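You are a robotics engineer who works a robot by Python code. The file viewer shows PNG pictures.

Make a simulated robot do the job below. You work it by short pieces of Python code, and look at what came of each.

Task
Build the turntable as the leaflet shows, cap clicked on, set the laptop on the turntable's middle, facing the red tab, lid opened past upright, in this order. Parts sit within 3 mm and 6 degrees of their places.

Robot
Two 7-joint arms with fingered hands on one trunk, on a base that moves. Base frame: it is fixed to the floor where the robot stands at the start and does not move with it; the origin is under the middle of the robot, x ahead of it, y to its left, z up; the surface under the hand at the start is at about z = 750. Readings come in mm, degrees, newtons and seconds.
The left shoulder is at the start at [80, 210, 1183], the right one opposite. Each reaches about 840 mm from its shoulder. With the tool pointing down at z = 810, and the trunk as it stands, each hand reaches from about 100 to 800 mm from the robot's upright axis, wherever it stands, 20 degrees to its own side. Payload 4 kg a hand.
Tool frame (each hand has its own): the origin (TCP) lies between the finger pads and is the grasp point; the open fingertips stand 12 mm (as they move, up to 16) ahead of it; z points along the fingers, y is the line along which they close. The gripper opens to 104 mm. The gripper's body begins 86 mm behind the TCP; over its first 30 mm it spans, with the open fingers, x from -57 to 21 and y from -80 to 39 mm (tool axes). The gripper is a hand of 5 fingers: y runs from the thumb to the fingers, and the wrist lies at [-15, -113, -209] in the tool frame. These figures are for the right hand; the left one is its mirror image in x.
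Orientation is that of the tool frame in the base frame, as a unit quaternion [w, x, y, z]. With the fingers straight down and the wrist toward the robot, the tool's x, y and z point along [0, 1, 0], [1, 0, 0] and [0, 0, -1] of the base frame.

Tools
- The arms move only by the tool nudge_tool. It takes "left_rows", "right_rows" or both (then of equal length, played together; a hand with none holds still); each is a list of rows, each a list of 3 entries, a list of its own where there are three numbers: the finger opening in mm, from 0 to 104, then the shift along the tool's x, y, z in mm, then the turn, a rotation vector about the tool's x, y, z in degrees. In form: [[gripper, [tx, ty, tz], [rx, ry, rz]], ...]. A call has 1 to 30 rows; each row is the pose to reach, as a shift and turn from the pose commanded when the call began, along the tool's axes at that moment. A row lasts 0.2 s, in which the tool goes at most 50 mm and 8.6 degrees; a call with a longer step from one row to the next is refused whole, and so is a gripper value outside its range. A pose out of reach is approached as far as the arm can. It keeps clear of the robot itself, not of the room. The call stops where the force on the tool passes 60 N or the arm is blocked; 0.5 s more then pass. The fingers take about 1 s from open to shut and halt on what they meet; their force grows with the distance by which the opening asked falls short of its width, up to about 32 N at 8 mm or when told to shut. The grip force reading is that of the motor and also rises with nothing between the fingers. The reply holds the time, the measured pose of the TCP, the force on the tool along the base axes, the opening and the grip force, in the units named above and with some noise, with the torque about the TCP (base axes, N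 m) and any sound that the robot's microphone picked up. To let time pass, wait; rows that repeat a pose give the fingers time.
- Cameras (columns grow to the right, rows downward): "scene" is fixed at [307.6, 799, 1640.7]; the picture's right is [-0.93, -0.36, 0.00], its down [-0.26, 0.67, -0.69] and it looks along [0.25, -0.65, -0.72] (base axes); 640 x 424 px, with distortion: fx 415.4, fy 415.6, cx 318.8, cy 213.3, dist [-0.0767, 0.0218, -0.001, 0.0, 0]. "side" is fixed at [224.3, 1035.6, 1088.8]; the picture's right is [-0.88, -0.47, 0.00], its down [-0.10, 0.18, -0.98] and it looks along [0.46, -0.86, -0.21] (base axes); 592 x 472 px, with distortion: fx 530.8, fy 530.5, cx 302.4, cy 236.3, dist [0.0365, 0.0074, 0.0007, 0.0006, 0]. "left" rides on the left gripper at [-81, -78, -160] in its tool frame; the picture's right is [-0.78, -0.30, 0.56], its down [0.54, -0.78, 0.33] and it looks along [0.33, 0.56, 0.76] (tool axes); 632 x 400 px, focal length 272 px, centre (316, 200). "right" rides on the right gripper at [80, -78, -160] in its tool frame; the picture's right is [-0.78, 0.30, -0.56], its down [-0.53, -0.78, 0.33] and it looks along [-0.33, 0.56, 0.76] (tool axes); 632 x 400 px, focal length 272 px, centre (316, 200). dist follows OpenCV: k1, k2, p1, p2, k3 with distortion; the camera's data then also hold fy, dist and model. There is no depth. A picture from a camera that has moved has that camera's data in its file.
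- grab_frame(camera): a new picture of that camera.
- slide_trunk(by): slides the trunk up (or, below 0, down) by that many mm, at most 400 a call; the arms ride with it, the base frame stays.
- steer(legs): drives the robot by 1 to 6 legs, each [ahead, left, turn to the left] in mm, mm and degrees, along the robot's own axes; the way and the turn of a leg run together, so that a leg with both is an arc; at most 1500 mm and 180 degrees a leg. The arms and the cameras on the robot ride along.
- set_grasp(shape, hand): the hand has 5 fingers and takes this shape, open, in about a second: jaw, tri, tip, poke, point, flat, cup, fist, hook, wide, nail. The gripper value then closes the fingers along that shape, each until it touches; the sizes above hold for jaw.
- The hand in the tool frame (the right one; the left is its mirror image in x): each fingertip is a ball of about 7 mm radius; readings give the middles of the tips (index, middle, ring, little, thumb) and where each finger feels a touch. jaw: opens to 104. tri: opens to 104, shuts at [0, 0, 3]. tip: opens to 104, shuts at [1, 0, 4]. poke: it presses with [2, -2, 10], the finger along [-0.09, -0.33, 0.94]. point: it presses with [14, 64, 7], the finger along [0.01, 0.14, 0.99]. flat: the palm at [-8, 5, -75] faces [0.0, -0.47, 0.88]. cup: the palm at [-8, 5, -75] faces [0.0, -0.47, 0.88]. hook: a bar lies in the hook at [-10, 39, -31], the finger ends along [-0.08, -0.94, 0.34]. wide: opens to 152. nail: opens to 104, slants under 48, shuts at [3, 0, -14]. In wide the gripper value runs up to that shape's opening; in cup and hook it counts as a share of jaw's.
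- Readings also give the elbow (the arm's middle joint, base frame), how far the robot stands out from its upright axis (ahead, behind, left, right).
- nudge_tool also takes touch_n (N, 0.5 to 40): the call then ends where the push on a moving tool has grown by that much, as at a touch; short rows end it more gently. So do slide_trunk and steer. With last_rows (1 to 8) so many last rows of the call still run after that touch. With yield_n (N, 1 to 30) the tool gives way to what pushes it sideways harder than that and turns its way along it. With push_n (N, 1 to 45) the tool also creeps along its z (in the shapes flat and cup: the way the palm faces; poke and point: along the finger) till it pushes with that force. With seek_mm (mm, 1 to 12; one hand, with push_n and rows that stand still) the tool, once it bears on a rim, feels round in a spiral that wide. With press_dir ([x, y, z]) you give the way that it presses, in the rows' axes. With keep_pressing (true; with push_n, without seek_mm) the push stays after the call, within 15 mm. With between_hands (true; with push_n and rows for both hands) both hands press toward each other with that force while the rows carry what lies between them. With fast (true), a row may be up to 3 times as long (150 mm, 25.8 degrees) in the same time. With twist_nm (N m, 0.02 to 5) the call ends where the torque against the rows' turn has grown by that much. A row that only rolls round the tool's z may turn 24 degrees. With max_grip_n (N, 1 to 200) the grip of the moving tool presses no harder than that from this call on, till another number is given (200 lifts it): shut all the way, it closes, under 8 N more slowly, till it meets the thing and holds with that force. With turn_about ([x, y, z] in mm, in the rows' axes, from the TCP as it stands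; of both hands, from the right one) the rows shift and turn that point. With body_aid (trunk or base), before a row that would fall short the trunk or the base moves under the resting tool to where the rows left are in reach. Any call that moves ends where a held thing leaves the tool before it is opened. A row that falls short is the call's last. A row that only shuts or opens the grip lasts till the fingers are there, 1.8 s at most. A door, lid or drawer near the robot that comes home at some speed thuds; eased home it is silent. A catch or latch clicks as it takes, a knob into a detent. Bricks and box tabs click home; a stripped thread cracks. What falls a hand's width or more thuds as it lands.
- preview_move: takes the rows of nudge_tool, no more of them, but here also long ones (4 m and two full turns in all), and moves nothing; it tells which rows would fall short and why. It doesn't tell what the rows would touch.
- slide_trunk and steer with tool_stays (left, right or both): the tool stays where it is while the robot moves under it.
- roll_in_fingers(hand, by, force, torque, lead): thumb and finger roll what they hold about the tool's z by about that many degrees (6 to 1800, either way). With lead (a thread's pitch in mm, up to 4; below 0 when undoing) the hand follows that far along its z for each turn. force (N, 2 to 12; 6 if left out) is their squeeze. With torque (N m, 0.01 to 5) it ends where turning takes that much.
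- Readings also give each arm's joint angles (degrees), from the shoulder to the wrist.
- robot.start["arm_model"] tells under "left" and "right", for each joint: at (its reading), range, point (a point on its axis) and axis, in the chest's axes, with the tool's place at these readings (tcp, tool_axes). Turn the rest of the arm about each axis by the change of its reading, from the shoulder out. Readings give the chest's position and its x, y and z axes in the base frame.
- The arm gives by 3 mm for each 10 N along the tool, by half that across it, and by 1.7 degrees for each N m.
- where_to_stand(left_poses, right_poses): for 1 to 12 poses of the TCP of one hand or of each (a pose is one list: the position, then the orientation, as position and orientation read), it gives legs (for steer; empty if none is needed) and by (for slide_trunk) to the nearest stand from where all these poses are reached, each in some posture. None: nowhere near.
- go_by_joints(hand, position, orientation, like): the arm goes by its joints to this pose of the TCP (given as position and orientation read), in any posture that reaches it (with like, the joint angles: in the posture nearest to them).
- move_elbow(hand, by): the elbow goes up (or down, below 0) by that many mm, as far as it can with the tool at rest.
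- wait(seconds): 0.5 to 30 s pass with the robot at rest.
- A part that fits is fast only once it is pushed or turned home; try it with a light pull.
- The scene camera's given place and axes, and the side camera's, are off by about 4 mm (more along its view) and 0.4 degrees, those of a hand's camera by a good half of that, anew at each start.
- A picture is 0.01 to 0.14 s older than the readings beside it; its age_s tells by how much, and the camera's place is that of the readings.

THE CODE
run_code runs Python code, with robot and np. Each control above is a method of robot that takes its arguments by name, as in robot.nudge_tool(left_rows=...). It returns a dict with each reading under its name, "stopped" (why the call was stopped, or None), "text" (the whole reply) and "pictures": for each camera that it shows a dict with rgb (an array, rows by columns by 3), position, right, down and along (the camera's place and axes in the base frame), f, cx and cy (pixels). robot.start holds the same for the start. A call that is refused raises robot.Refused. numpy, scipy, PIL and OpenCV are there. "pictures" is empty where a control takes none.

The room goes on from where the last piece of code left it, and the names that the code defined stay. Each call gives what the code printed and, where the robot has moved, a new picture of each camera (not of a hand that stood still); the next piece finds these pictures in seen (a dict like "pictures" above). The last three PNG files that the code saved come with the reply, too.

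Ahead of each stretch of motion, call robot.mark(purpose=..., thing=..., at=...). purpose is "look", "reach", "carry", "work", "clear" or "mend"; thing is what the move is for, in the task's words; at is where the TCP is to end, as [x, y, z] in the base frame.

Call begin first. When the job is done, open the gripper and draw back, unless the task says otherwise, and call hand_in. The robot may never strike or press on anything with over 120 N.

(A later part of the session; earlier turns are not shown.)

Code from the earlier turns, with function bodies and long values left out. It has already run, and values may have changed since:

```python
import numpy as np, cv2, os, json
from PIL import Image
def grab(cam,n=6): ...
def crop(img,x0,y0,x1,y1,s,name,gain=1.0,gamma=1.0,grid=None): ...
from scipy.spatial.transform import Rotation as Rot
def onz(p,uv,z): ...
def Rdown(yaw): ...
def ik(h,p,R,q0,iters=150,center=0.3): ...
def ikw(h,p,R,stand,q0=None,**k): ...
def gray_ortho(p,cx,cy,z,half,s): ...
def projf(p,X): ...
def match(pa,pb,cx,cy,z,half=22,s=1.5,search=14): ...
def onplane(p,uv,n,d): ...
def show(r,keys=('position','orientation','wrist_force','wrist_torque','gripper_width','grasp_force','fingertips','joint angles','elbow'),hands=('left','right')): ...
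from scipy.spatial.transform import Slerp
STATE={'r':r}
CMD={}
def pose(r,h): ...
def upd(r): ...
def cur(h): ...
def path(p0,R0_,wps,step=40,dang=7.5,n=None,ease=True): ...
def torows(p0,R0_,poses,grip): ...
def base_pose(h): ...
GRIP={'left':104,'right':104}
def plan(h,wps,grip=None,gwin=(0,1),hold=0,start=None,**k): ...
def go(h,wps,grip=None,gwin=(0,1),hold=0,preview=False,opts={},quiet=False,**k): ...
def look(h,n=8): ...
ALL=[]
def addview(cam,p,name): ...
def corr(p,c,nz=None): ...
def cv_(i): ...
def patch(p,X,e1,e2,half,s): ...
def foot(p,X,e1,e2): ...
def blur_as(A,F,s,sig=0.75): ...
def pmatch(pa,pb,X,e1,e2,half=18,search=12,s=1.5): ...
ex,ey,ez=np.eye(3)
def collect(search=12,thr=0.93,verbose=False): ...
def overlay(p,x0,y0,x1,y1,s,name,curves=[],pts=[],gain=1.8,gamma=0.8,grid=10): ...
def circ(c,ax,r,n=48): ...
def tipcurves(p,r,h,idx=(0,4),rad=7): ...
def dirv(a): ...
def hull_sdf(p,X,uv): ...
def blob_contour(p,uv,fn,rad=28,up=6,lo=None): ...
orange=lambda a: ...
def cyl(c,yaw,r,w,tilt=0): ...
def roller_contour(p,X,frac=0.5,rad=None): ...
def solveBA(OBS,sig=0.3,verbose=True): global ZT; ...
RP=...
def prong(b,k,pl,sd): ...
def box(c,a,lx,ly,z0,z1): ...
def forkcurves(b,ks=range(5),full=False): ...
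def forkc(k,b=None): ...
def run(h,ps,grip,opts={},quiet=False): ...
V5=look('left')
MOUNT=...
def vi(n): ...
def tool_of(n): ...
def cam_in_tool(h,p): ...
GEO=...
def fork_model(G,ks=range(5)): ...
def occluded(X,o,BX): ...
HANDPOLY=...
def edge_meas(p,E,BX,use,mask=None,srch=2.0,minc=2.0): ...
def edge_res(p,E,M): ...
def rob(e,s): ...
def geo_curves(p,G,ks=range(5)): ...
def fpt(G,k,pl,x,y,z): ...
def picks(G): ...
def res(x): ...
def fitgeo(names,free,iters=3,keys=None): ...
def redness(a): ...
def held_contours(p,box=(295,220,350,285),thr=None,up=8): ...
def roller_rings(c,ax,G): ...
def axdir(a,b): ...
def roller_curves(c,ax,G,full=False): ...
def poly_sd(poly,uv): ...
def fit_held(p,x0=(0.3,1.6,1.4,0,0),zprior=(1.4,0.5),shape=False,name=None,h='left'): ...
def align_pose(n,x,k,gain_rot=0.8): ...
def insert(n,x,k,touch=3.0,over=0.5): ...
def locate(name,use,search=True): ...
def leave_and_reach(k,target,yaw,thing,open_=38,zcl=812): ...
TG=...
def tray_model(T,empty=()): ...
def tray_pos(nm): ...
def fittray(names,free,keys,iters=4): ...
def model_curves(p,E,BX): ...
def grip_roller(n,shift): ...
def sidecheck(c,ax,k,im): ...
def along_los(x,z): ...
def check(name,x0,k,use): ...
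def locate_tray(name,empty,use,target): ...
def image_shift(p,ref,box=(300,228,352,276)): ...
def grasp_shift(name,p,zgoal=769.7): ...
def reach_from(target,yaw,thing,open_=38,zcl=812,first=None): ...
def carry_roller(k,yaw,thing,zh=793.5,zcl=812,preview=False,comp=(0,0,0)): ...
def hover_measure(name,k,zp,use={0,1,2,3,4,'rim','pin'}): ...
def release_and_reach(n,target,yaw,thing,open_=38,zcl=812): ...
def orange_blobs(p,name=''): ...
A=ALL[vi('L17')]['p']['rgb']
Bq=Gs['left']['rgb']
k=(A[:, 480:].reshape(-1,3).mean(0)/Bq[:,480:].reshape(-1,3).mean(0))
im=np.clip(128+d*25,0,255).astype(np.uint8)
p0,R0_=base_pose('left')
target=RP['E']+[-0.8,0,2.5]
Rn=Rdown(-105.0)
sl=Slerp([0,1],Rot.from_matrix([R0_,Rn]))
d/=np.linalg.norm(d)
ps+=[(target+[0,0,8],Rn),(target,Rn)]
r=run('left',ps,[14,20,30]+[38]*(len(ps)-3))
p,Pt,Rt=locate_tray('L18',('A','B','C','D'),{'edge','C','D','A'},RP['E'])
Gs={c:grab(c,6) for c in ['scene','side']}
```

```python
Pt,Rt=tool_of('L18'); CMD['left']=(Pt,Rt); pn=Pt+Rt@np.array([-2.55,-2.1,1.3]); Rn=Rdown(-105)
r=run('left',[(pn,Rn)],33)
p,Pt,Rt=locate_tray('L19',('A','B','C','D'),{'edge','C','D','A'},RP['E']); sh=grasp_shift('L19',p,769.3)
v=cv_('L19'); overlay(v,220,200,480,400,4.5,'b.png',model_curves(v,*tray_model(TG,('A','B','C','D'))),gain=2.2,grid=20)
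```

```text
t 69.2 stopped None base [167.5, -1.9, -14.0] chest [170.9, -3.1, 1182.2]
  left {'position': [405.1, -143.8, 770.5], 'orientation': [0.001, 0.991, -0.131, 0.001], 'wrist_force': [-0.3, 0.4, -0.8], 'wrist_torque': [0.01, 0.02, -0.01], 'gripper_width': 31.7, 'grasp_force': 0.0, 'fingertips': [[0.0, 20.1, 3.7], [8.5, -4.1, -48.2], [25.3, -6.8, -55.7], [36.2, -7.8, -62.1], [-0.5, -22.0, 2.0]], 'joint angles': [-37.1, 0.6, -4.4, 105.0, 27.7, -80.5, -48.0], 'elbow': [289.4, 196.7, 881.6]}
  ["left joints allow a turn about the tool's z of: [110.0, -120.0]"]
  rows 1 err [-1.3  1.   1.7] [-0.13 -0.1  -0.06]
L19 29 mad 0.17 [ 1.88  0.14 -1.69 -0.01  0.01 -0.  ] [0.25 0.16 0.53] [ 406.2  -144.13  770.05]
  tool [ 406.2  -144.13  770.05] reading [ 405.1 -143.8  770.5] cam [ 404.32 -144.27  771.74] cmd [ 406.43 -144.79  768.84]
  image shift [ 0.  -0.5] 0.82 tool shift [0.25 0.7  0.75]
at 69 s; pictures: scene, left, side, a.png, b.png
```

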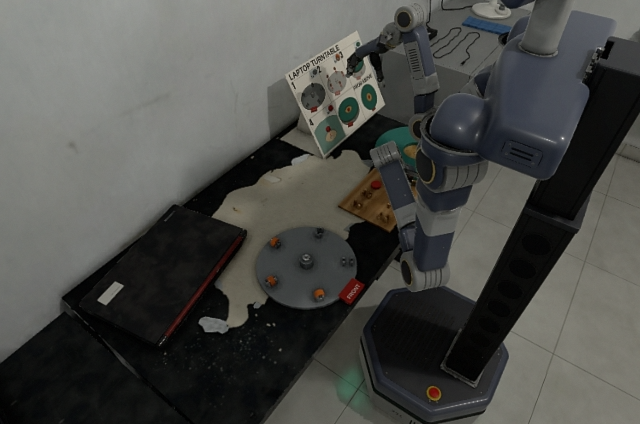

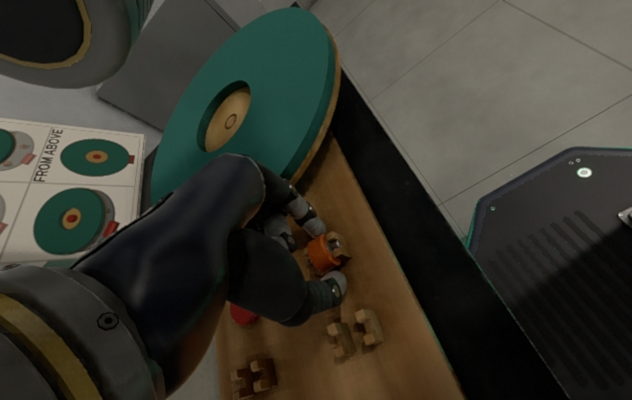

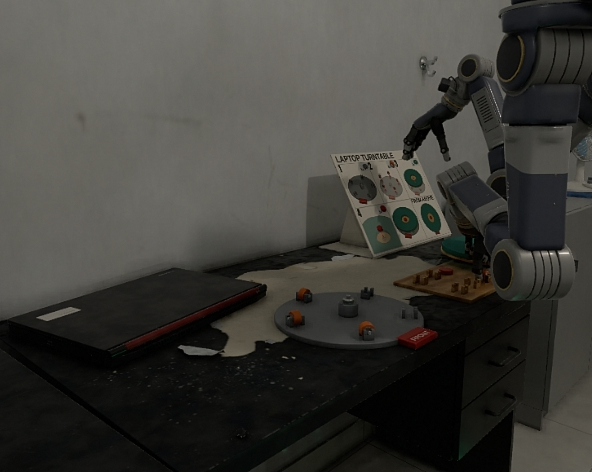

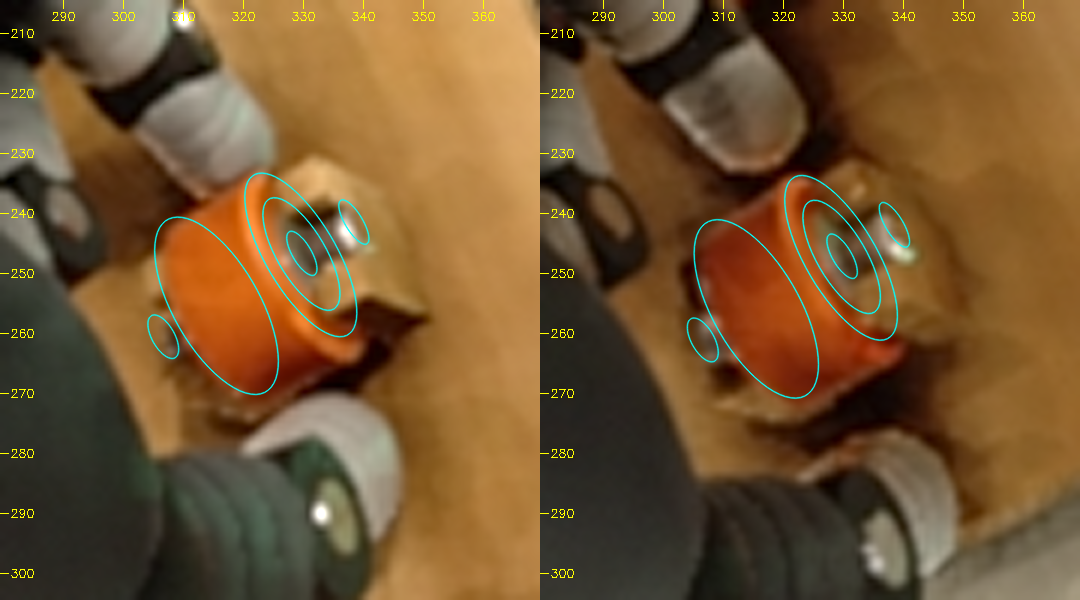

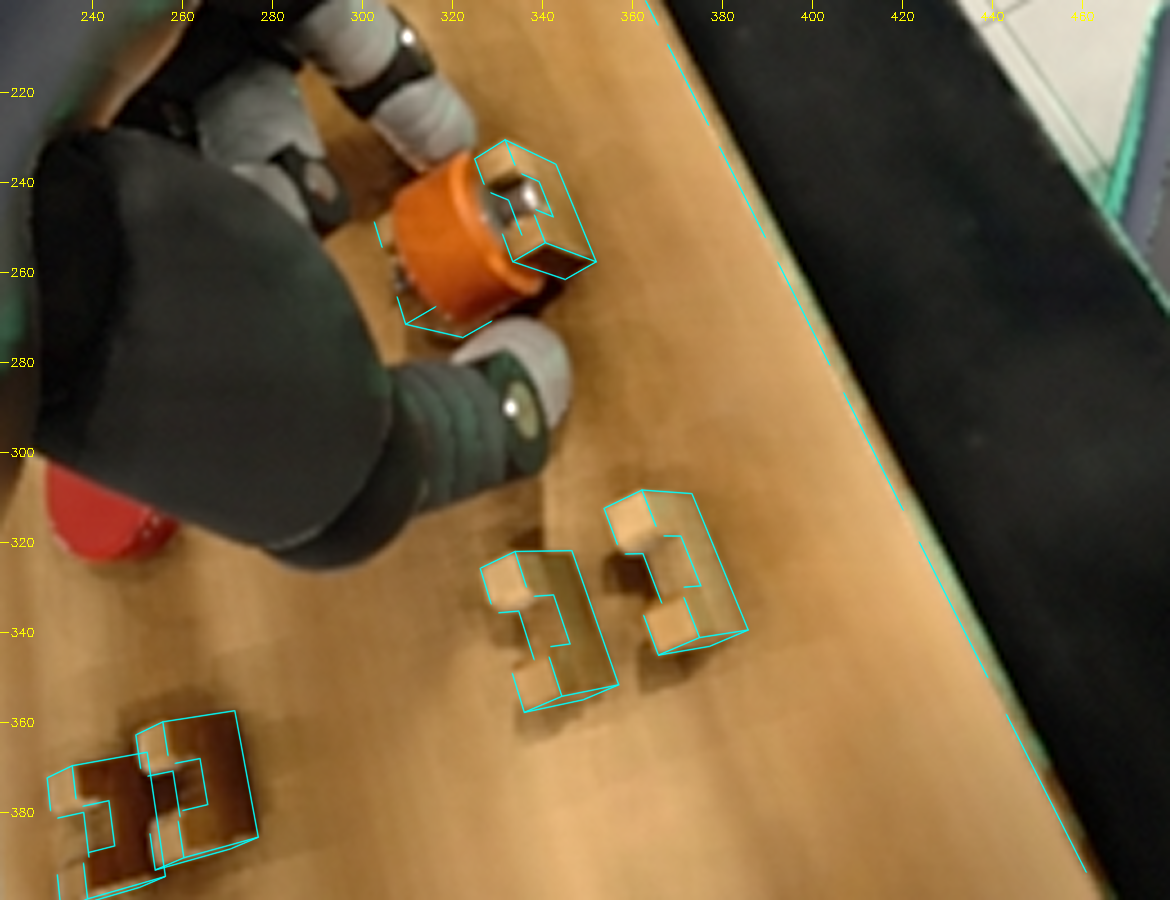

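```python
def grip_roller(n,shift,f=10):
    Pt,Rt=tool_of(n); CMD['left']=(Pt,Rt); p=Pt+Rt@np.array(shift)
    return run('left',[(p,Rt),(p,Rt)],[30,10],opts=dict(max_grip_n=f))
r=grip_roller('L19',[0.4,0.8,1.2])
assert 19<r['left_gripper_width']<25
r=carry_roller(4,GEO['yaw']+288+90-360,'fifth roller',zh=792.5,comp=(1,0,-1))
assert not r['stopped']
xE=hover_measure('L20',4,-0.7)
p=ALL[vi('L20')]['p']; crop(p['rgb'],0,0,632,400,2.2,'c.png',2.0,0.7)
```

```text
t 70.5 stopped None base [167.5, -1.8, -14.0] chest [171.0, -3.0, 1182.2]
  left {'position': [404.6, -143.7, 770.3], 'orientation': [0.0, 0.991, -0.131, 0.001], 'wrist_force': [0.6, 1.0, 1.0], 'wrist_torque': [0.02, -0.02, -0.02], 'gripper_width': 20.8, 'grasp_force': 9.8, 'fingertips': [[-0.8, 14.4, 2.6], [8.2, -4.2, -53.0], [25.3, -6.9, -60.3], [36.9, -6.5, -67.3], [0.6, -16.6, 3.1]], 'joint angles': [-37.2, 0.6, -4.5, 104.7, 27.6, -80.2, -48.0], 'elbow': [289.4, 196.7, 881.6]}
  ["left joints allow a turn about the tool's z of: [110.0, -120.0]"]
  left_touch: [[-0.4, 10.5, 2.4], -, -, -, [-0.9, -11.9, 2.2]]
  rows 2 err [-1.8  1.3  1.4] [-0.02 -0.25  0.04]
16 every row is in reach
t 74.2 stopped None base [167.5, -1.9, -14.0] chest [169.3, -1.5, 1182.8]
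  left {'position': [585.3, 88.3, 794.7], 'orientation': [0.001, 0.688, 0.726, 0.0], 'wrist_force': [-0.3, -0.4, 0.6], 'wrist_torque': [-0.03, 0.02, -0.02], 'gripper_width': 21.3, 'grasp_force': 9.7, 'fingertips': [[-1.1, 15.8, 2.4], [7.6, -2.0, -58.0], [25.2, -4.6, -65.3], [36.5, -5.7, -70.8], [-0.2, -16.7, 1.4]], 'joint angles': [-18.2, -13.5, 5.0, 120.6, -17.3, -74.8, 30.5], 'elbow': [222.8, 229.7, 892.0]}
  ["left joints allow a turn about the tool's z of: [100.0, -60.0]"]
  left_touch: [[-0.9, 11.9, 1.4], -, -, -, [-0.2, -12.6, 1.2]]
  rows 16 err [-0.4  3.6  3.2] [-0.08 -0.08  0.03]
L20 40 mad 0.16 [ 0.   -0.72 -0.24  0.   -0.01 -0.01] [0.15 0.1  0.31 0.08 0.09 0.07]
  tool [583.81  88.58 791.74] reading [585.3  88.3 794.7] cmd [585.74  84.7  791.5 ]
held [-0.93  0.67 -0.51  0.21 -1.61] +- [0.17 0.19 0.35 0.53 0.48]
roller z 792.25 off rad,tan -2.7 -1.26 rot [1.7  0.09 0.28]
at 74 s; pictures: scene, left, side, a.png, b.png, c.png
```

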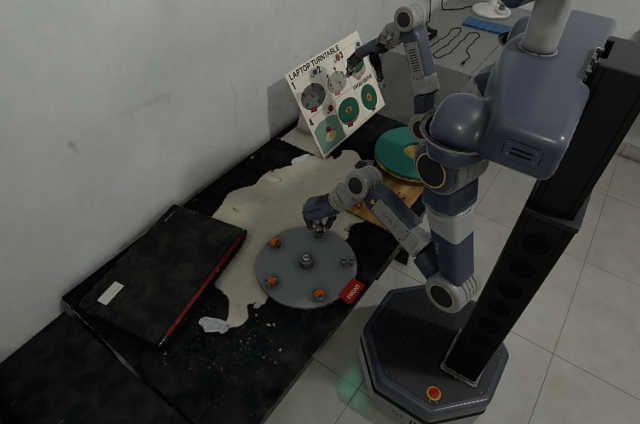

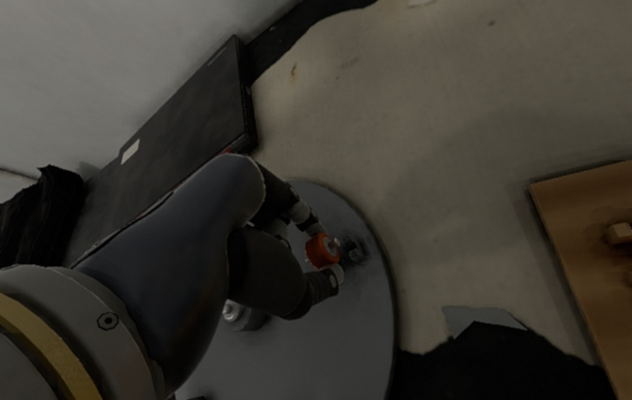

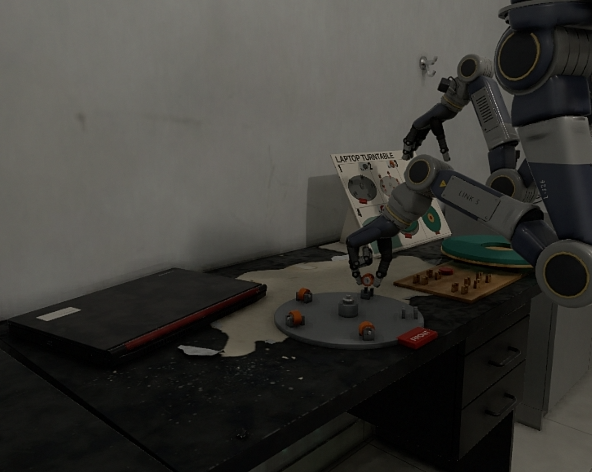

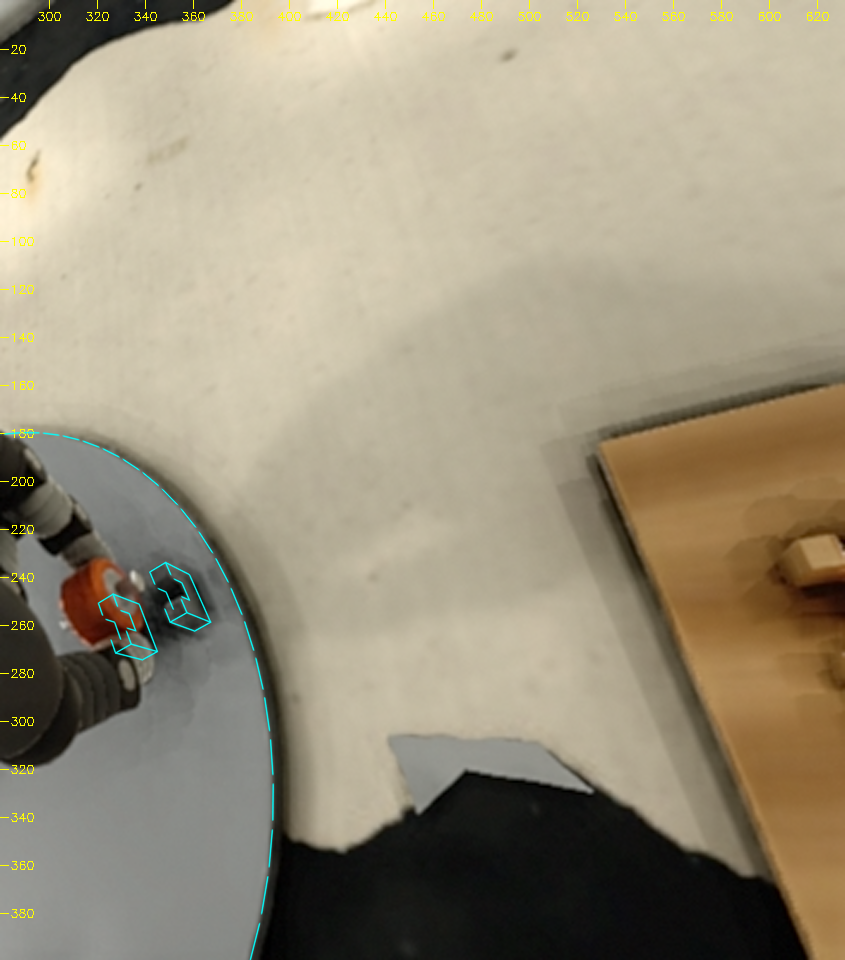

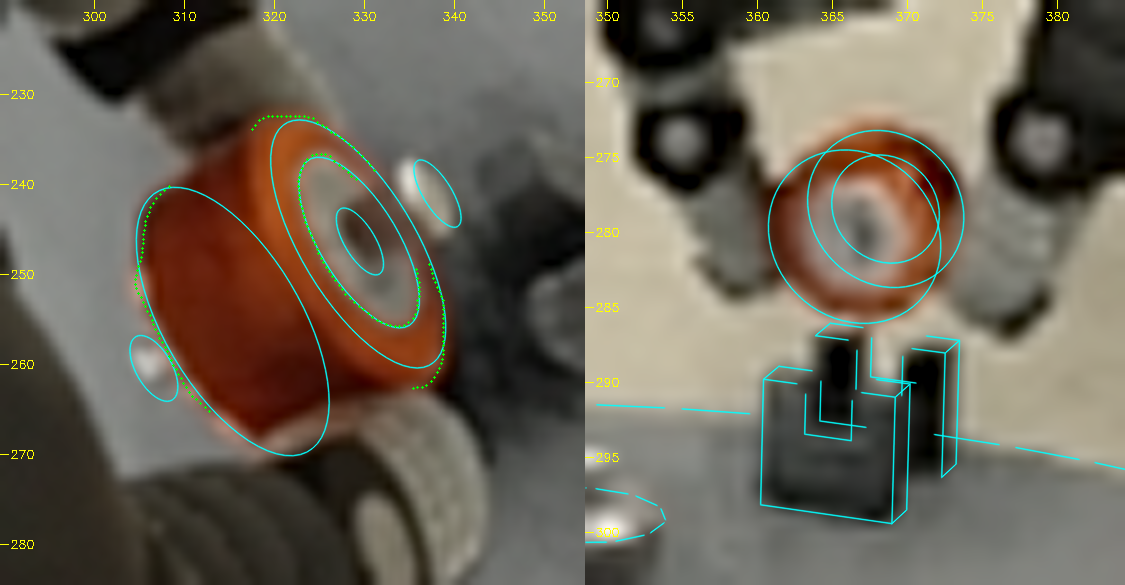

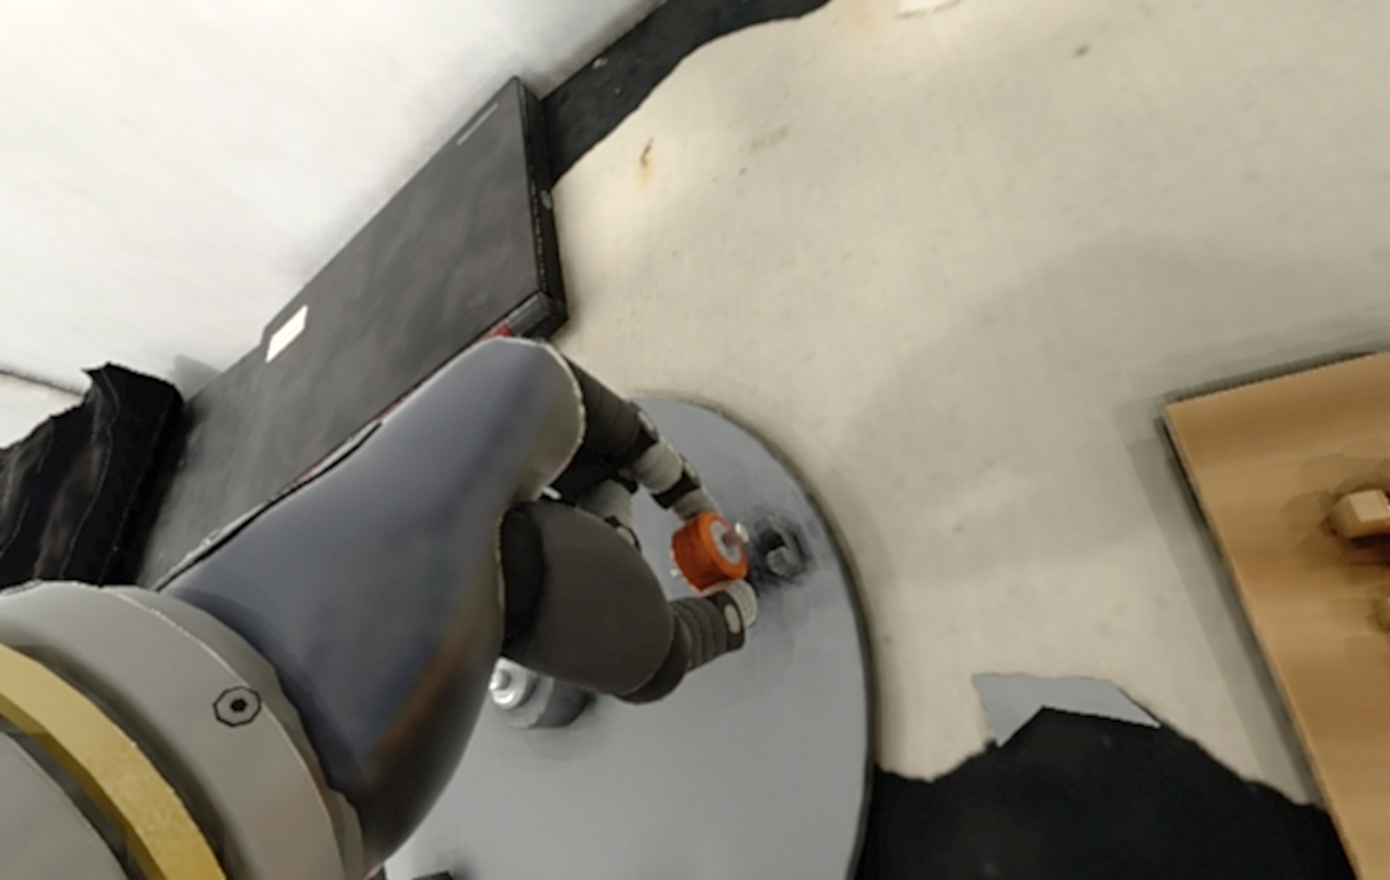

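```python
def pre_insert(n,x,k,z=787.0):
    Pt,Rt,Pn,Rn,zc=align_pose(n,x,k); CMD['left']=(Pt,Rt)
    return run('left',[(Pn+[0,0,(z-zc)*0.5],Rn),(Pn+[0,0,z-zc],Rn)],GRIP['left'])
r=pre_insert('L20',xE,4)
xE2=hover_measure('L21',4,-0.6)
```

```text
roller z 792.25 off rad,tan -2.7 -1.26 rot [1.7  0.09 0.28]
t 74.8 stopped None base [167.5, -1.9, -14.0] chest [169.3, -1.6, 1182.8]
  left {'position': [585.6, 85.9, 790.0], 'orientation': [-0.005, 0.688, 0.725, 0.008], 'wrist_force': [0.7, -0.1, 0.2], 'wrist_torque': [0.01, -0.01, 0.0], 'gripper_width': 21.3, 'grasp_force': 10.4, 'fingertips': [[-1.1, 15.8, 2.4], [7.6, -2.0, -58.0], [25.2, -4.6, -65.3], [36.5, -5.7, -70.8], [-0.2, -16.7, 1.4]], 'joint angles': [-18.9, -13.0, 4.0, 119.2, -19.5, -74.9, 31.7], 'elbow': [225.6, 231.6, 894.2]}
  ["left joints allow a turn about the tool's z of: [100.0, -60.0]"]
  left_touch: [[-0.4, 11.6, 2.2], -, -, -, [0.0, -12.1, 1.5]]
  rows 2 err [ 0.4 -0.1  3.5] [-0.21 -0.26 -0.2 ]
L21 31 mad 0.18 [ 0.73 -1.2  -1.18 -0.01 -0.   -0.02] [0.17 0.12 0.38 0.08 0.09 0.07]
  tool [584.97  85.25 786.77] reading [585.6  85.9 790. ] cmd [585.2   85.96 786.51]
held [-0.91  0.73 -0.34 -0.15 -2.51] +- [0.18 0.19 0.35 0.53 0.5 ]
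roller z 787.1 off rad,tan 0.68 -0.21 rot [ 1.43  0.08 -0.03]
at 75 s; pictures: scene, left, side, a.png, b.png
```

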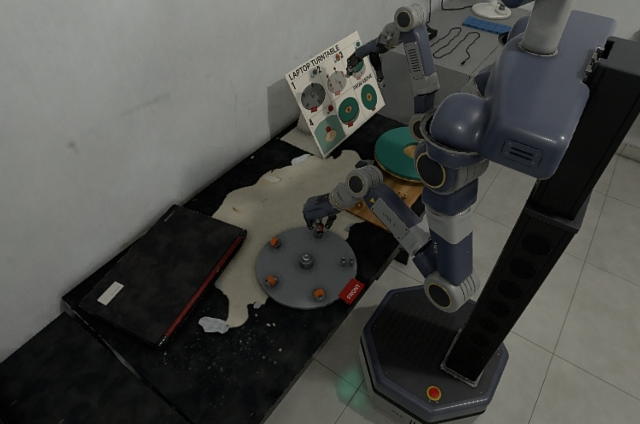

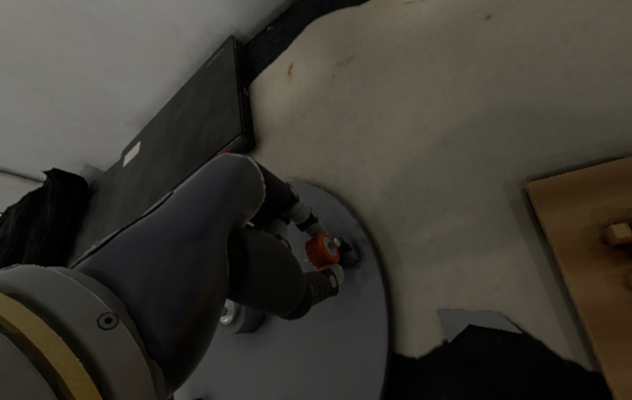

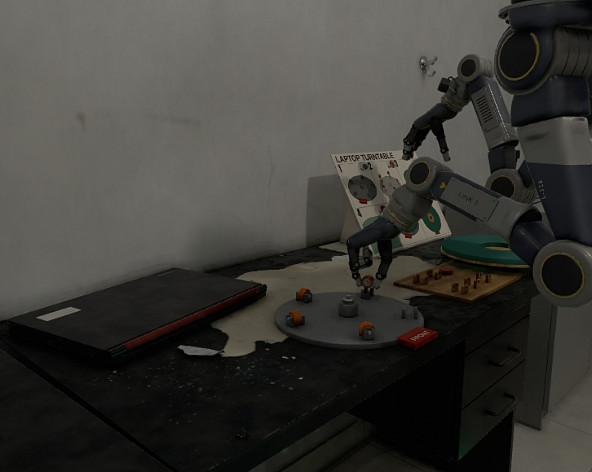

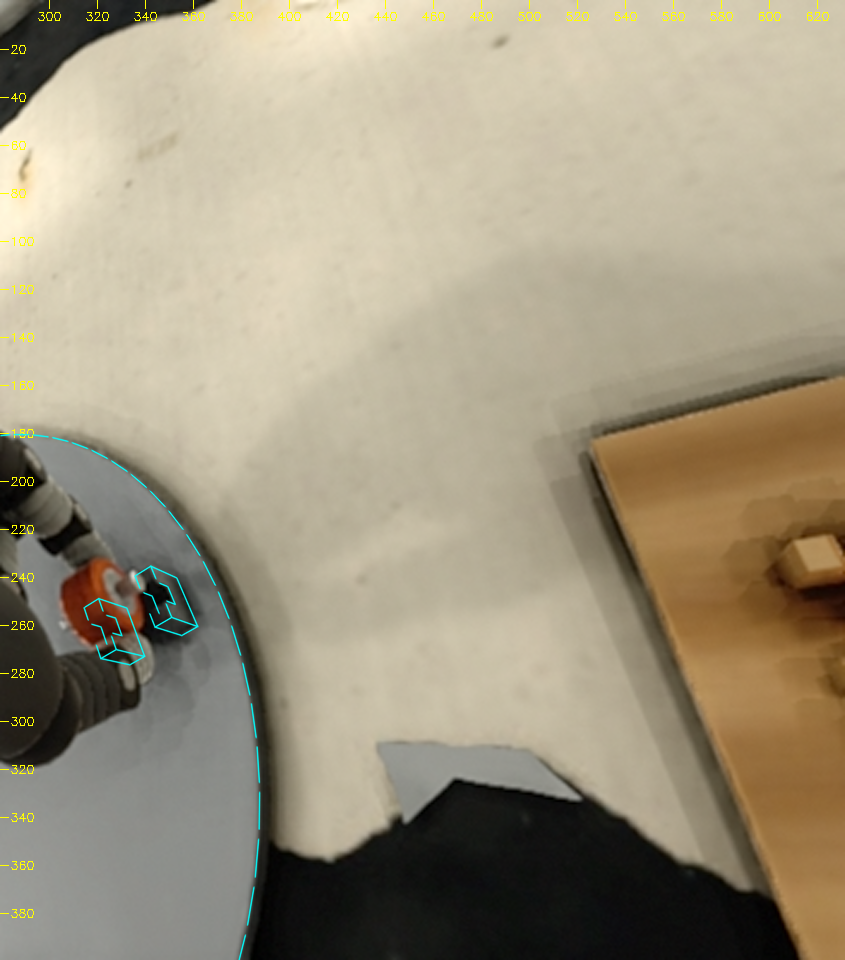

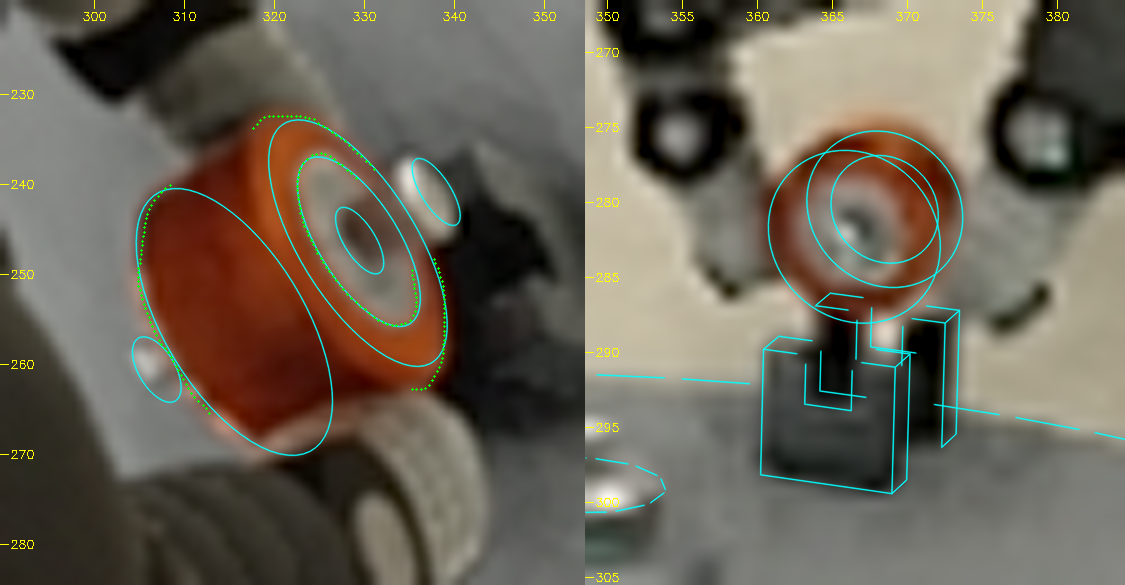

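```python
def descend(n,x,k,z_end,touch=2.5,step=1.5):
    Pt,Rt,Pn,Rn,zc=align_pose(n,x,k,gain_rot=0.0); CMD['left']=(Pt,Rt)
    N=int(np.ceil((zc-0.3-z_end)/step)); zs=[zc-0.3]+list(np.linspace(zc-0.3,z_end,N+1)[1:])
    return run('left',[(Pn+[0,0,z-zc],Rn) for z in zs],GRIP['left'],opts=dict(touch_n=touch))
xE3=along_los(xE2,-0.75)
r=descend('L21',xE3,4,778.5)
assert r['left_gripper_width']>18
x=check('L22',xE3,4,{'rim','pin',4})
```

```text
roller z 787.5 off rad,tan 0.89 -0.41 rot [ 1.43  0.08 -0.03]
t 76.6 stopped None base [167.5, -1.8, -14.0] chest [169.2, -1.5, 1182.8]
  left {'position': [585.8, 84.3, 777.2], 'orientation': [-0.005, 0.688, 0.725, 0.008], 'wrist_force': [0.5, 0.4, -0.5], 'wrist_torque': [-0.01, 0.02, -0.02], 'gripper_width': 21.3, 'grasp_force': 10.4, 'fingertips': [[-1.1, 15.8, 2.4], [7.6, -2.0, -58.0], [25.2, -4.6, -65.3], [36.5, -5.7, -70.8], [-0.2, -16.7, 1.4]], 'joint angles': [-18.8, -13.7, 3.9, 117.5, -19.6, -72.6, 32.5], 'elbow': [221.3, 230.6, 897.8]}
  ["left joints allow a turn about the tool's z of: [110.0, -60.0]"]
  left_touch: [[-0.4, 12.0, 1.8], -, -, -, [0.0, -11.5, 1.5]]
  rows 7 err [ 0.5 -1.9 -0.6] [-0.02 -0.06  0.06]
L22 22 mad 0.11 [-0.32 -0.48  0.42 -0.   -0.01  0.02] [0.26 0.21 0.66 0.09 0.09 0.07]
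  tool [585.37  85.36 776.53] reading [585.8  84.3 777.2] cmd [585.34  86.16 777.77]
held [-0.96  0.59 -0.7   0.09 -2.31] +- [0.24 0.24 0.36 0.61 0.96]
roller z 777.22 off rad,tan 0.64 0.06 rot [1.31 0.07 0.15]
at 77 s; pictures: scene, left, side, a.png, b.png
```

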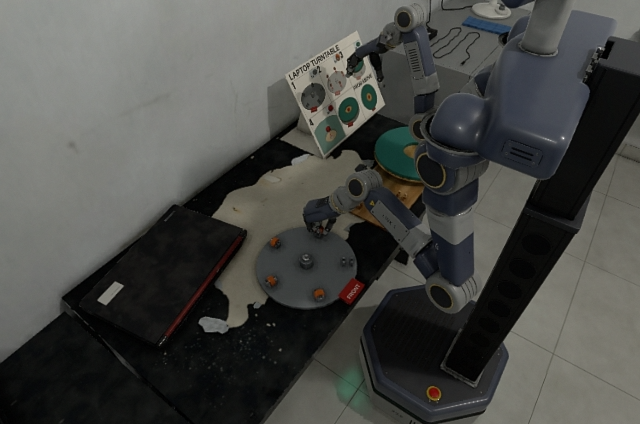

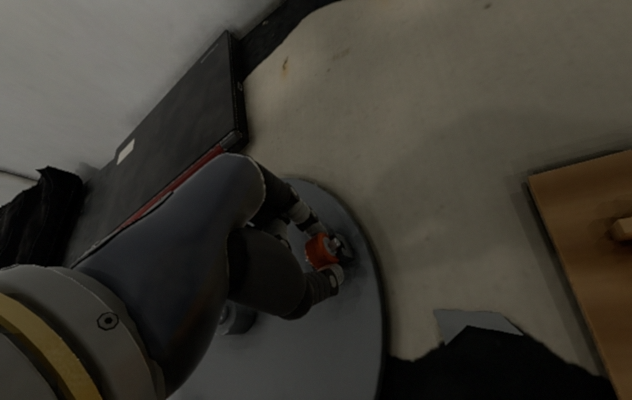

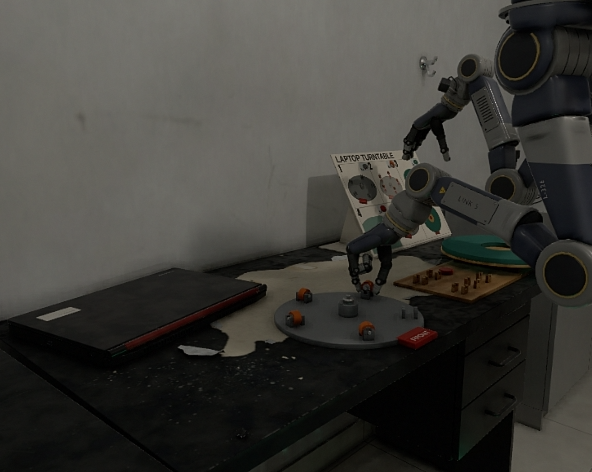

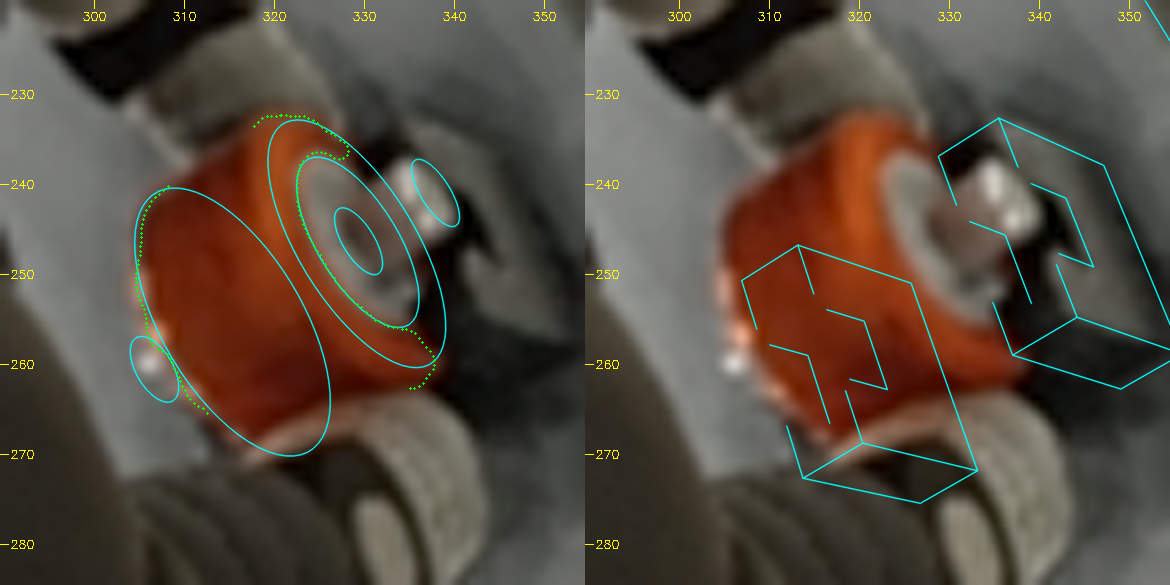

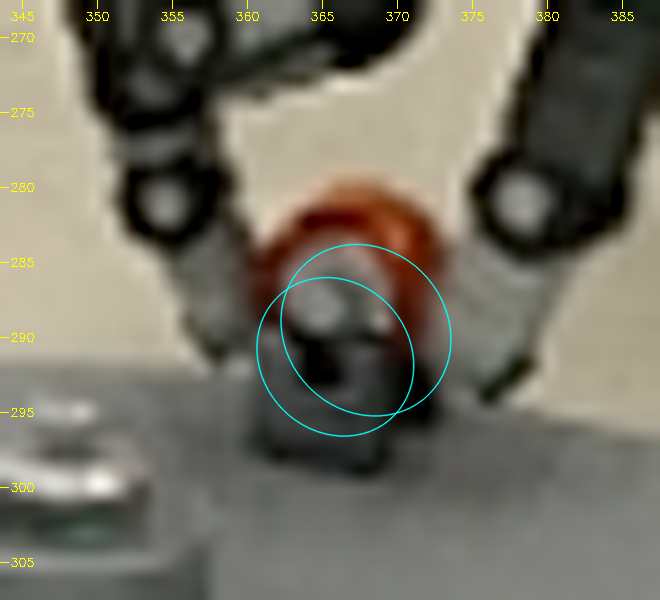

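```python
p0,R0_=CMD['left']; u=dirv(GEO['yaw']+288)
r=run('left',[(p0-u*0.3+[0,0,-z],R0_) for z in np.linspace(1.4,8.4,6)],10,opts=dict(touch_n=3))
assert r['left_gripper_width']>18
x=check('L23',xE3,4,{'rim','pin',4})
```

```text
t 78.1 stopped None base [167.5, -1.8, -14.0] chest [169.1, -1.3, 1182.8]
  left {'position': [585.6, 85.4, 769.2], 'orientation': [-0.005, 0.688, 0.726, 0.007], 'wrist_force': [-1.6, 1.7, 2.1], 'wrist_torque': [-0.02, 0.0, 0.04], 'gripper_width': 21.3, 'grasp_force': 10.0, 'fingertips': [[-1.1, 15.8, 2.4], [7.6, -2.0, -58.0], [25.2, -4.6, -65.3], [36.5, -5.7, -70.8], [-0.2, -16.7, 1.4]], 'joint angles': [-18.8, -14.1, 3.8, 116.4, -20.0, -71.1, 33.3], 'elbow': [217.4, 235.5, 898.9]}
  ["left joints allow a turn about the tool's z of: [110.0, -70.0]"]
  left_touch: [[-0.4, 11.9, 1.6], -, -, -, [-0.9, -13.6, 3.8]]
  rows 6 err [ 0.3 -1.1 -0.2] [-0.11  0.02  0.14]
L23 18 mad 0.13 [ 0.51 -0.48 -0.56  0.    0.01 -0.01] [0.31 0.22 0.66 0.09 0.09 0.08]
  tool [585.34  85.06 769.4 ] reading [585.6  85.4 769.2] cmd [585.32  86.46 769.37]
held [-0.61  0.81 -0.72  1.13 -3.26] +- [0.28 0.25 0.39 0.79 1.09]
roller z 770.11 off rad,tan 0.59 0.22 rot [2.25 0.12 1.24]
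at 78 s; pictures: scene, left, side, a.png, b.png
```

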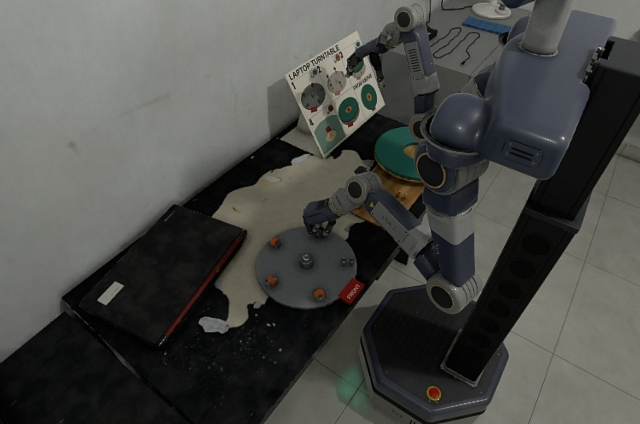

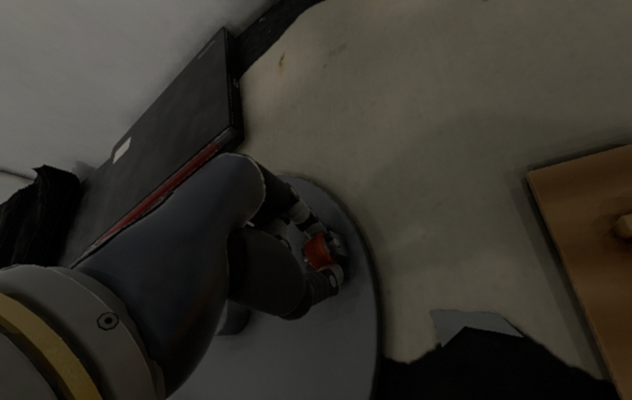

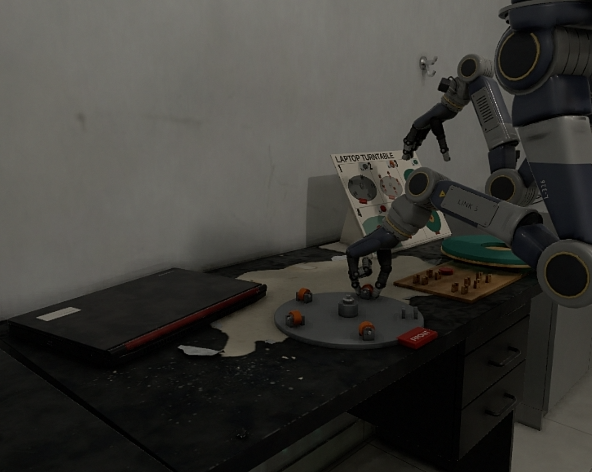

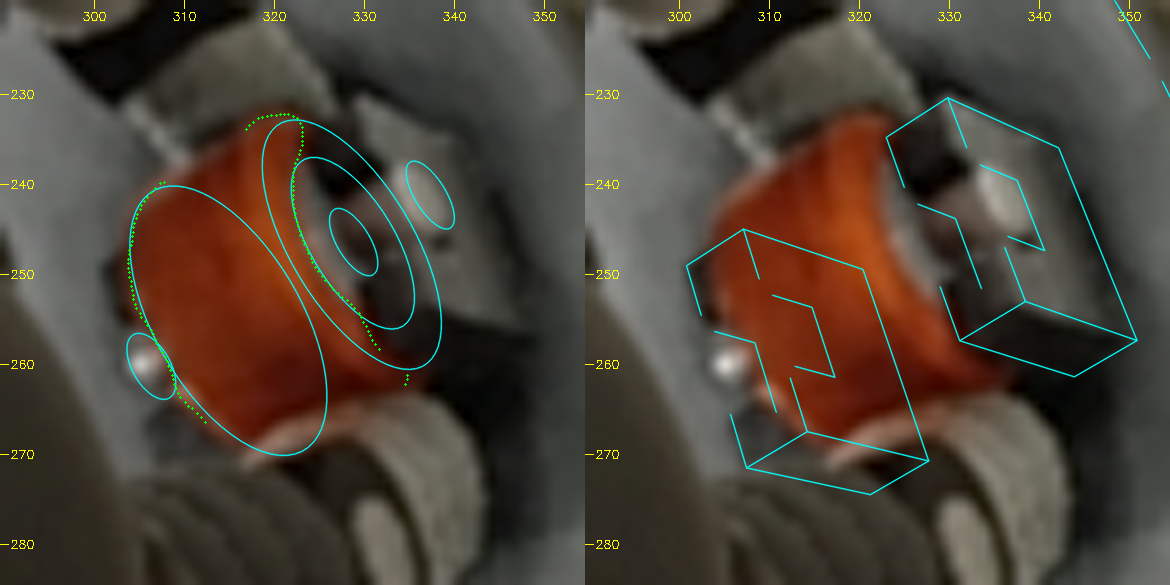

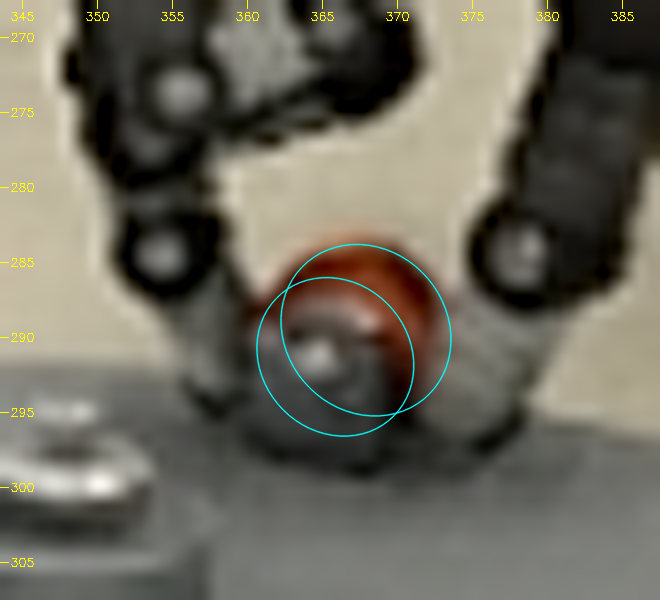

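```python
U=dirv(-15);Vv=dirv(75)
def desk(u,v,z=0): return U*u+Vv*v+ez*z
print('right corner',(onz(cv_('D1'),[(577,260)],747)@np.array([U,Vv]).T),'left back',onz(cv_('S0'),[(62,297.5)],747)@np.array([U,Vv]).T)
def rb_boxes(stand):
    x,y,hd,zc=stand; o=np.array([x,y,0.]); u=dirv(hd);v=dirv(hd+90)
    return [(o,u,v,np.array([-245,-170,0]),np.array([245,170,245])),(o,u,v,np.array([-170,-245,0]),np.array([170,245,245])),(o,u,v,np.array([-200,-75,0]),np.array([-60,75,1250])),(o,u,v,np.array([-100,-150,zc-130]),np.array([130,150,zc+130]))]
DB=[(np.zeros(3),U,Vv,np.array([347,-500,715]),np.array([950,1700,747])),(np.zeros(3),U,Vv,np.array([362,-440,410]),np.array([900,133,715])),(np.zeros(3),U,Vv,np.array([362,-470,0]),np.array([930,-440,715])),(np.zeros(3),U,Vv,np.array([362,740,0]),np.array([930,770,715]))]
uu,vv_=np.meshgrid(np.arange(-1000,980,30),np.arange(-1100,1500,30),indexing='ij'); FG=uu.reshape(-1,1)*U+vv_.reshape(-1,1)*Vv+ez*12
def cover(p,stand,hand=None):
    dep=(FG-p['position'])@p['along']; uv=projf(p,FG);H,W=p['rgb'].shape[:2]
    ok=(dep>100)&(uv[:,0]>2)&(uv[:,0]<W-3)&(uv[:,1]>2)&(uv[:,1]<H-3)&(dep<2600)
    if 'dist' in p: ok&=np.linalg.norm(FG-p['position'],axis=1)*0.7<dep
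    if hand:
        m=np.zeros((H,W),np.uint8); cv2.fillPoly(m,[HANDPOLY.astype(np.int32)],1)
        if hand=='right': m=m[:,::-1]
        ok[ok]=m[uv[ok,1].astype(int),uv[ok,0].astype(int)]==0
    ok[ok]=~occluded(FG[ok],np.array(p['position'],float),DB+rb_boxes(stand)); return ok
STAND=(167.5,-1.9,-14,1182)
seenm=cover(cv_('S0'),STAND)|cover(cv_('D0'),STAND)|cover(cv_('L17'),STAND,'left')|cover(cv_('L18'),STAND,'left')
def covimg(ms,name):
    im=np.zeros(uu.shape+(3,),np.uint8)
    for m,c in ms: im[m.reshape(uu.shape)]=c
    im[(np.abs(uu-350)<15)]=(255,255,0); im[(np.abs(uu-160)<245)&(np.abs(vv_-42)<245)]=(0,0,255)
    Image.fromarray(cv2.resize(im[::-1,::-1],None,fx=9,fy=9,interpolation=cv2.INTER_NEAREST)).save(name)
def cam_at(h,P_,R_):
    t,M=MOUNT[h]; q=dict(V5); q['position']=P_+R_@t; q['right'],q['down'],q['along']=M@R_.T; return q
w=np.exp(-0.5*(np.linalg.norm(FG[:,:2]-[400,200],axis=1)/800)**2)*~seenm
rng=np.random.default_rng(0); res_=[]
for i in range(1500):
    P_=desk(rng.uniform(-50,280),rng.uniform(400,750),rng.uniform(780,950)); yaw=rng.uniform(-110,90); R_=Rot.from_rotvec(np.r_[rng.normal(0,20,2),0],degrees=True).as_matrix()@Rdown(yaw)
    res_.append(((cover(cam_at('left',P_,R_),STAND,'left')*w).sum(),P_,R_,yaw))
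res_.sort(key=lambda a:-a[0]); print(w.sum()); good=[]
for sc,P_,R_,yaw in res_[:150]:
    q,e,mg,pts=ikw('left',P_,R_,STAND,STATE['r']['left_joint angles'],iters=50)
    if e<1 and mg.min()>8: good.append((sc,P_,R_)); print(round(sc),P_.round(),round(yaw),R_[:,2],q.round(),pts[3].round())
    if len(good)>=8: break
covimg([(seenm,(120,120,120)),(cover(cam_at('left',*good[0][1:]),STAND,'left')&~seenm,(0,200,0))],'a.png')
```

```text
right corner [[ 348.73 -404.67]] left back [[953.49 789.64]]
2340.5137721398232
1041 [197. 496. 851.] -76 [-0.13  0.58 -0.8 ] [  -1.  -58.   89.  111.   60. -100. -133.] [  43.  229. 1021.]
957 [164. 579. 859.] 30 [-0.24 -0.1  -0.96] [-12. -57. 111.  82.  70. -88. -52.] [  61.  273. 1013.]
955 [261. 513. 906.] 49 [-0.5  -0.04 -0.87] [ -16.  -52.  101.  119.   38. -101.   -6.] [ 82. 284. 993.]
944 [324. 360. 941.] 67 [-0.68 -0.15 -0.72] [-18.  65.  93. 137. -88. -76. -48.] [ 515.   24. 1057.]
932 [ 96. 537. 818.] 9 [-0.68 -0.16 -0.71] [-15. -57. 102.  80.  49. -99. -67.] [  67.  288. 1014.]
928 [278. 421. 869.] 80 [-0.49 -0.06 -0.87] [  38.  -17.   37.  136.  -23. -101.    3.] [203. 129. 900.]
925 [310. 613. 798.] -85 [ 0.03  0.66 -0.75] [ -31.  -54.   96.   87.   55.  -87. -137.] [ 107.  340. 1005.]
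921 [241. 568. 817.] -64 [ 0.05  0.49 -0.87] [ -16.  -56.   99.   86.   74.  -93. -136.] [  69.  289. 1011.]
at 78 s; pictures: a.png
```

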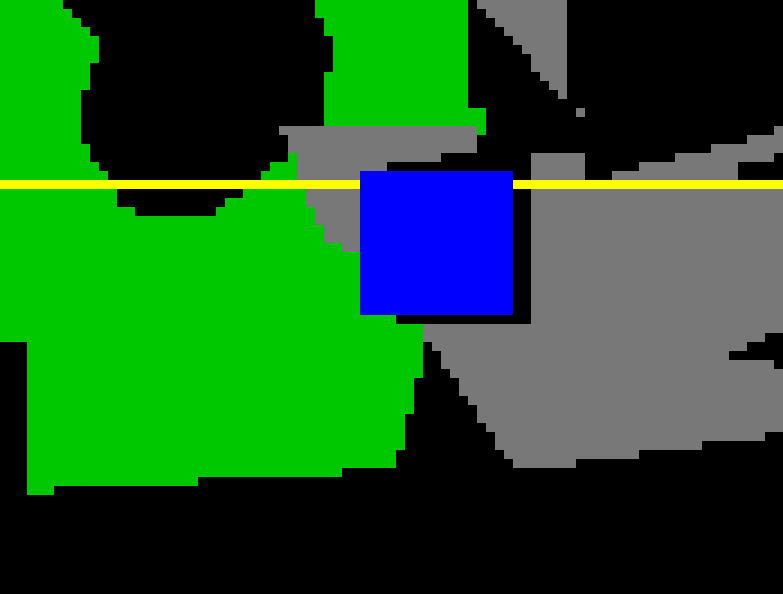

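```python
w2=w*np.where((uu.ravel()>340)&(vv_.ravel()>-450)&(vv_.ravel()<790),5,1); res_=[]
for i in range(2500):
    P_=desk(rng.uniform(0,280),rng.uniform(400,700),rng.uniform(700,920)); yaw=rng.uniform(-80,80); R_=Rot.from_rotvec(np.r_[rng.normal(0,17,2),0],degrees=True).as_matrix()@Rdown(yaw)
    res_.append(((cover(cam_at('left',P_,R_),STAND,'left')*w2).sum(),P_,R_,yaw))
res_.sort(key=lambda a:-a[0]); print(w2.sum()); good=[]
for sc,P_,R_,yaw in res_[:200]:
    q,e,mg,pts=ikw('left',P_,R_,STAND,STATE['r']['left_joint angles'],iters=50)
    if e<1 and mg.min()>8: good.append((sc,P_,R_)); print(round(sc),P_.round(),round(yaw),R_[:,2],q.round(),pts[3].round())
    if len(good)>=10: break
covimg([(seenm,(120,120,120)),(cover(cam_at('left',*good[0][1:]),STAND,'left')&~seenm,(0,200,0))],'a.png')
```

```text
4507.7429548032615
2369 [319. 547. 755.] -36 [-0.07  0.07 -1.  ] [ -33.  -53.   99.   67.   83.  -90. -104.] [116. 344. 999.]
2366 [395. 567. 720.] -16 [-0.14 -0.14 -0.98] [-50. -53. 102.  51.  87. -81. -83.] [174. 388. 997.]
2350 [372. 595. 787.] -76 [ 0.35  0.3  -0.89] [ -42.  -57.  103.   62.   88.  -92. -149.] [ 137.  379. 1015.]
2337 [270. 517. 771.] 3 [-0.33 -0.24 -0.91] [-24. -52.  97.  78.  72. -91. -59.] [ 96. 312. 995.]
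2331 [333. 549. 740.] -30 [-0.21 -0.01 -0.98] [-40. -53.  99.  64.  80. -89. -93.] [137. 364. 999.]
2310 [310. 587. 727.] -17 [-0.29 -0.11 -0.95] [-47. -56. 102.  49.  80. -86. -87.] [ 155.  389. 1012.]
2309 [312. 549. 723.] -27 [-0.23 -0.04 -0.97] [-38. -53.  98.  60.  79. -87. -94.] [133. 359. 997.]
2301 [315. 547. 714.] -8 [-0.11 -0.15 -0.98] [-32. -50.  98.  60.  84. -81. -83.] [122. 333. 985.]
2299 [239. 558. 857.] 0 [-0.09 -0.03 -1.  ] [-17. -58. 108.  79.  86. -93. -75.] [  68.  296. 1016.]
2299 [283. 516. 826.] -17 [-0.2   0.02 -0.98] [-19. -55. 100.  88.  79. -95. -77.] [  80.  301. 1005.]
at 78 s; pictures: a.png
```

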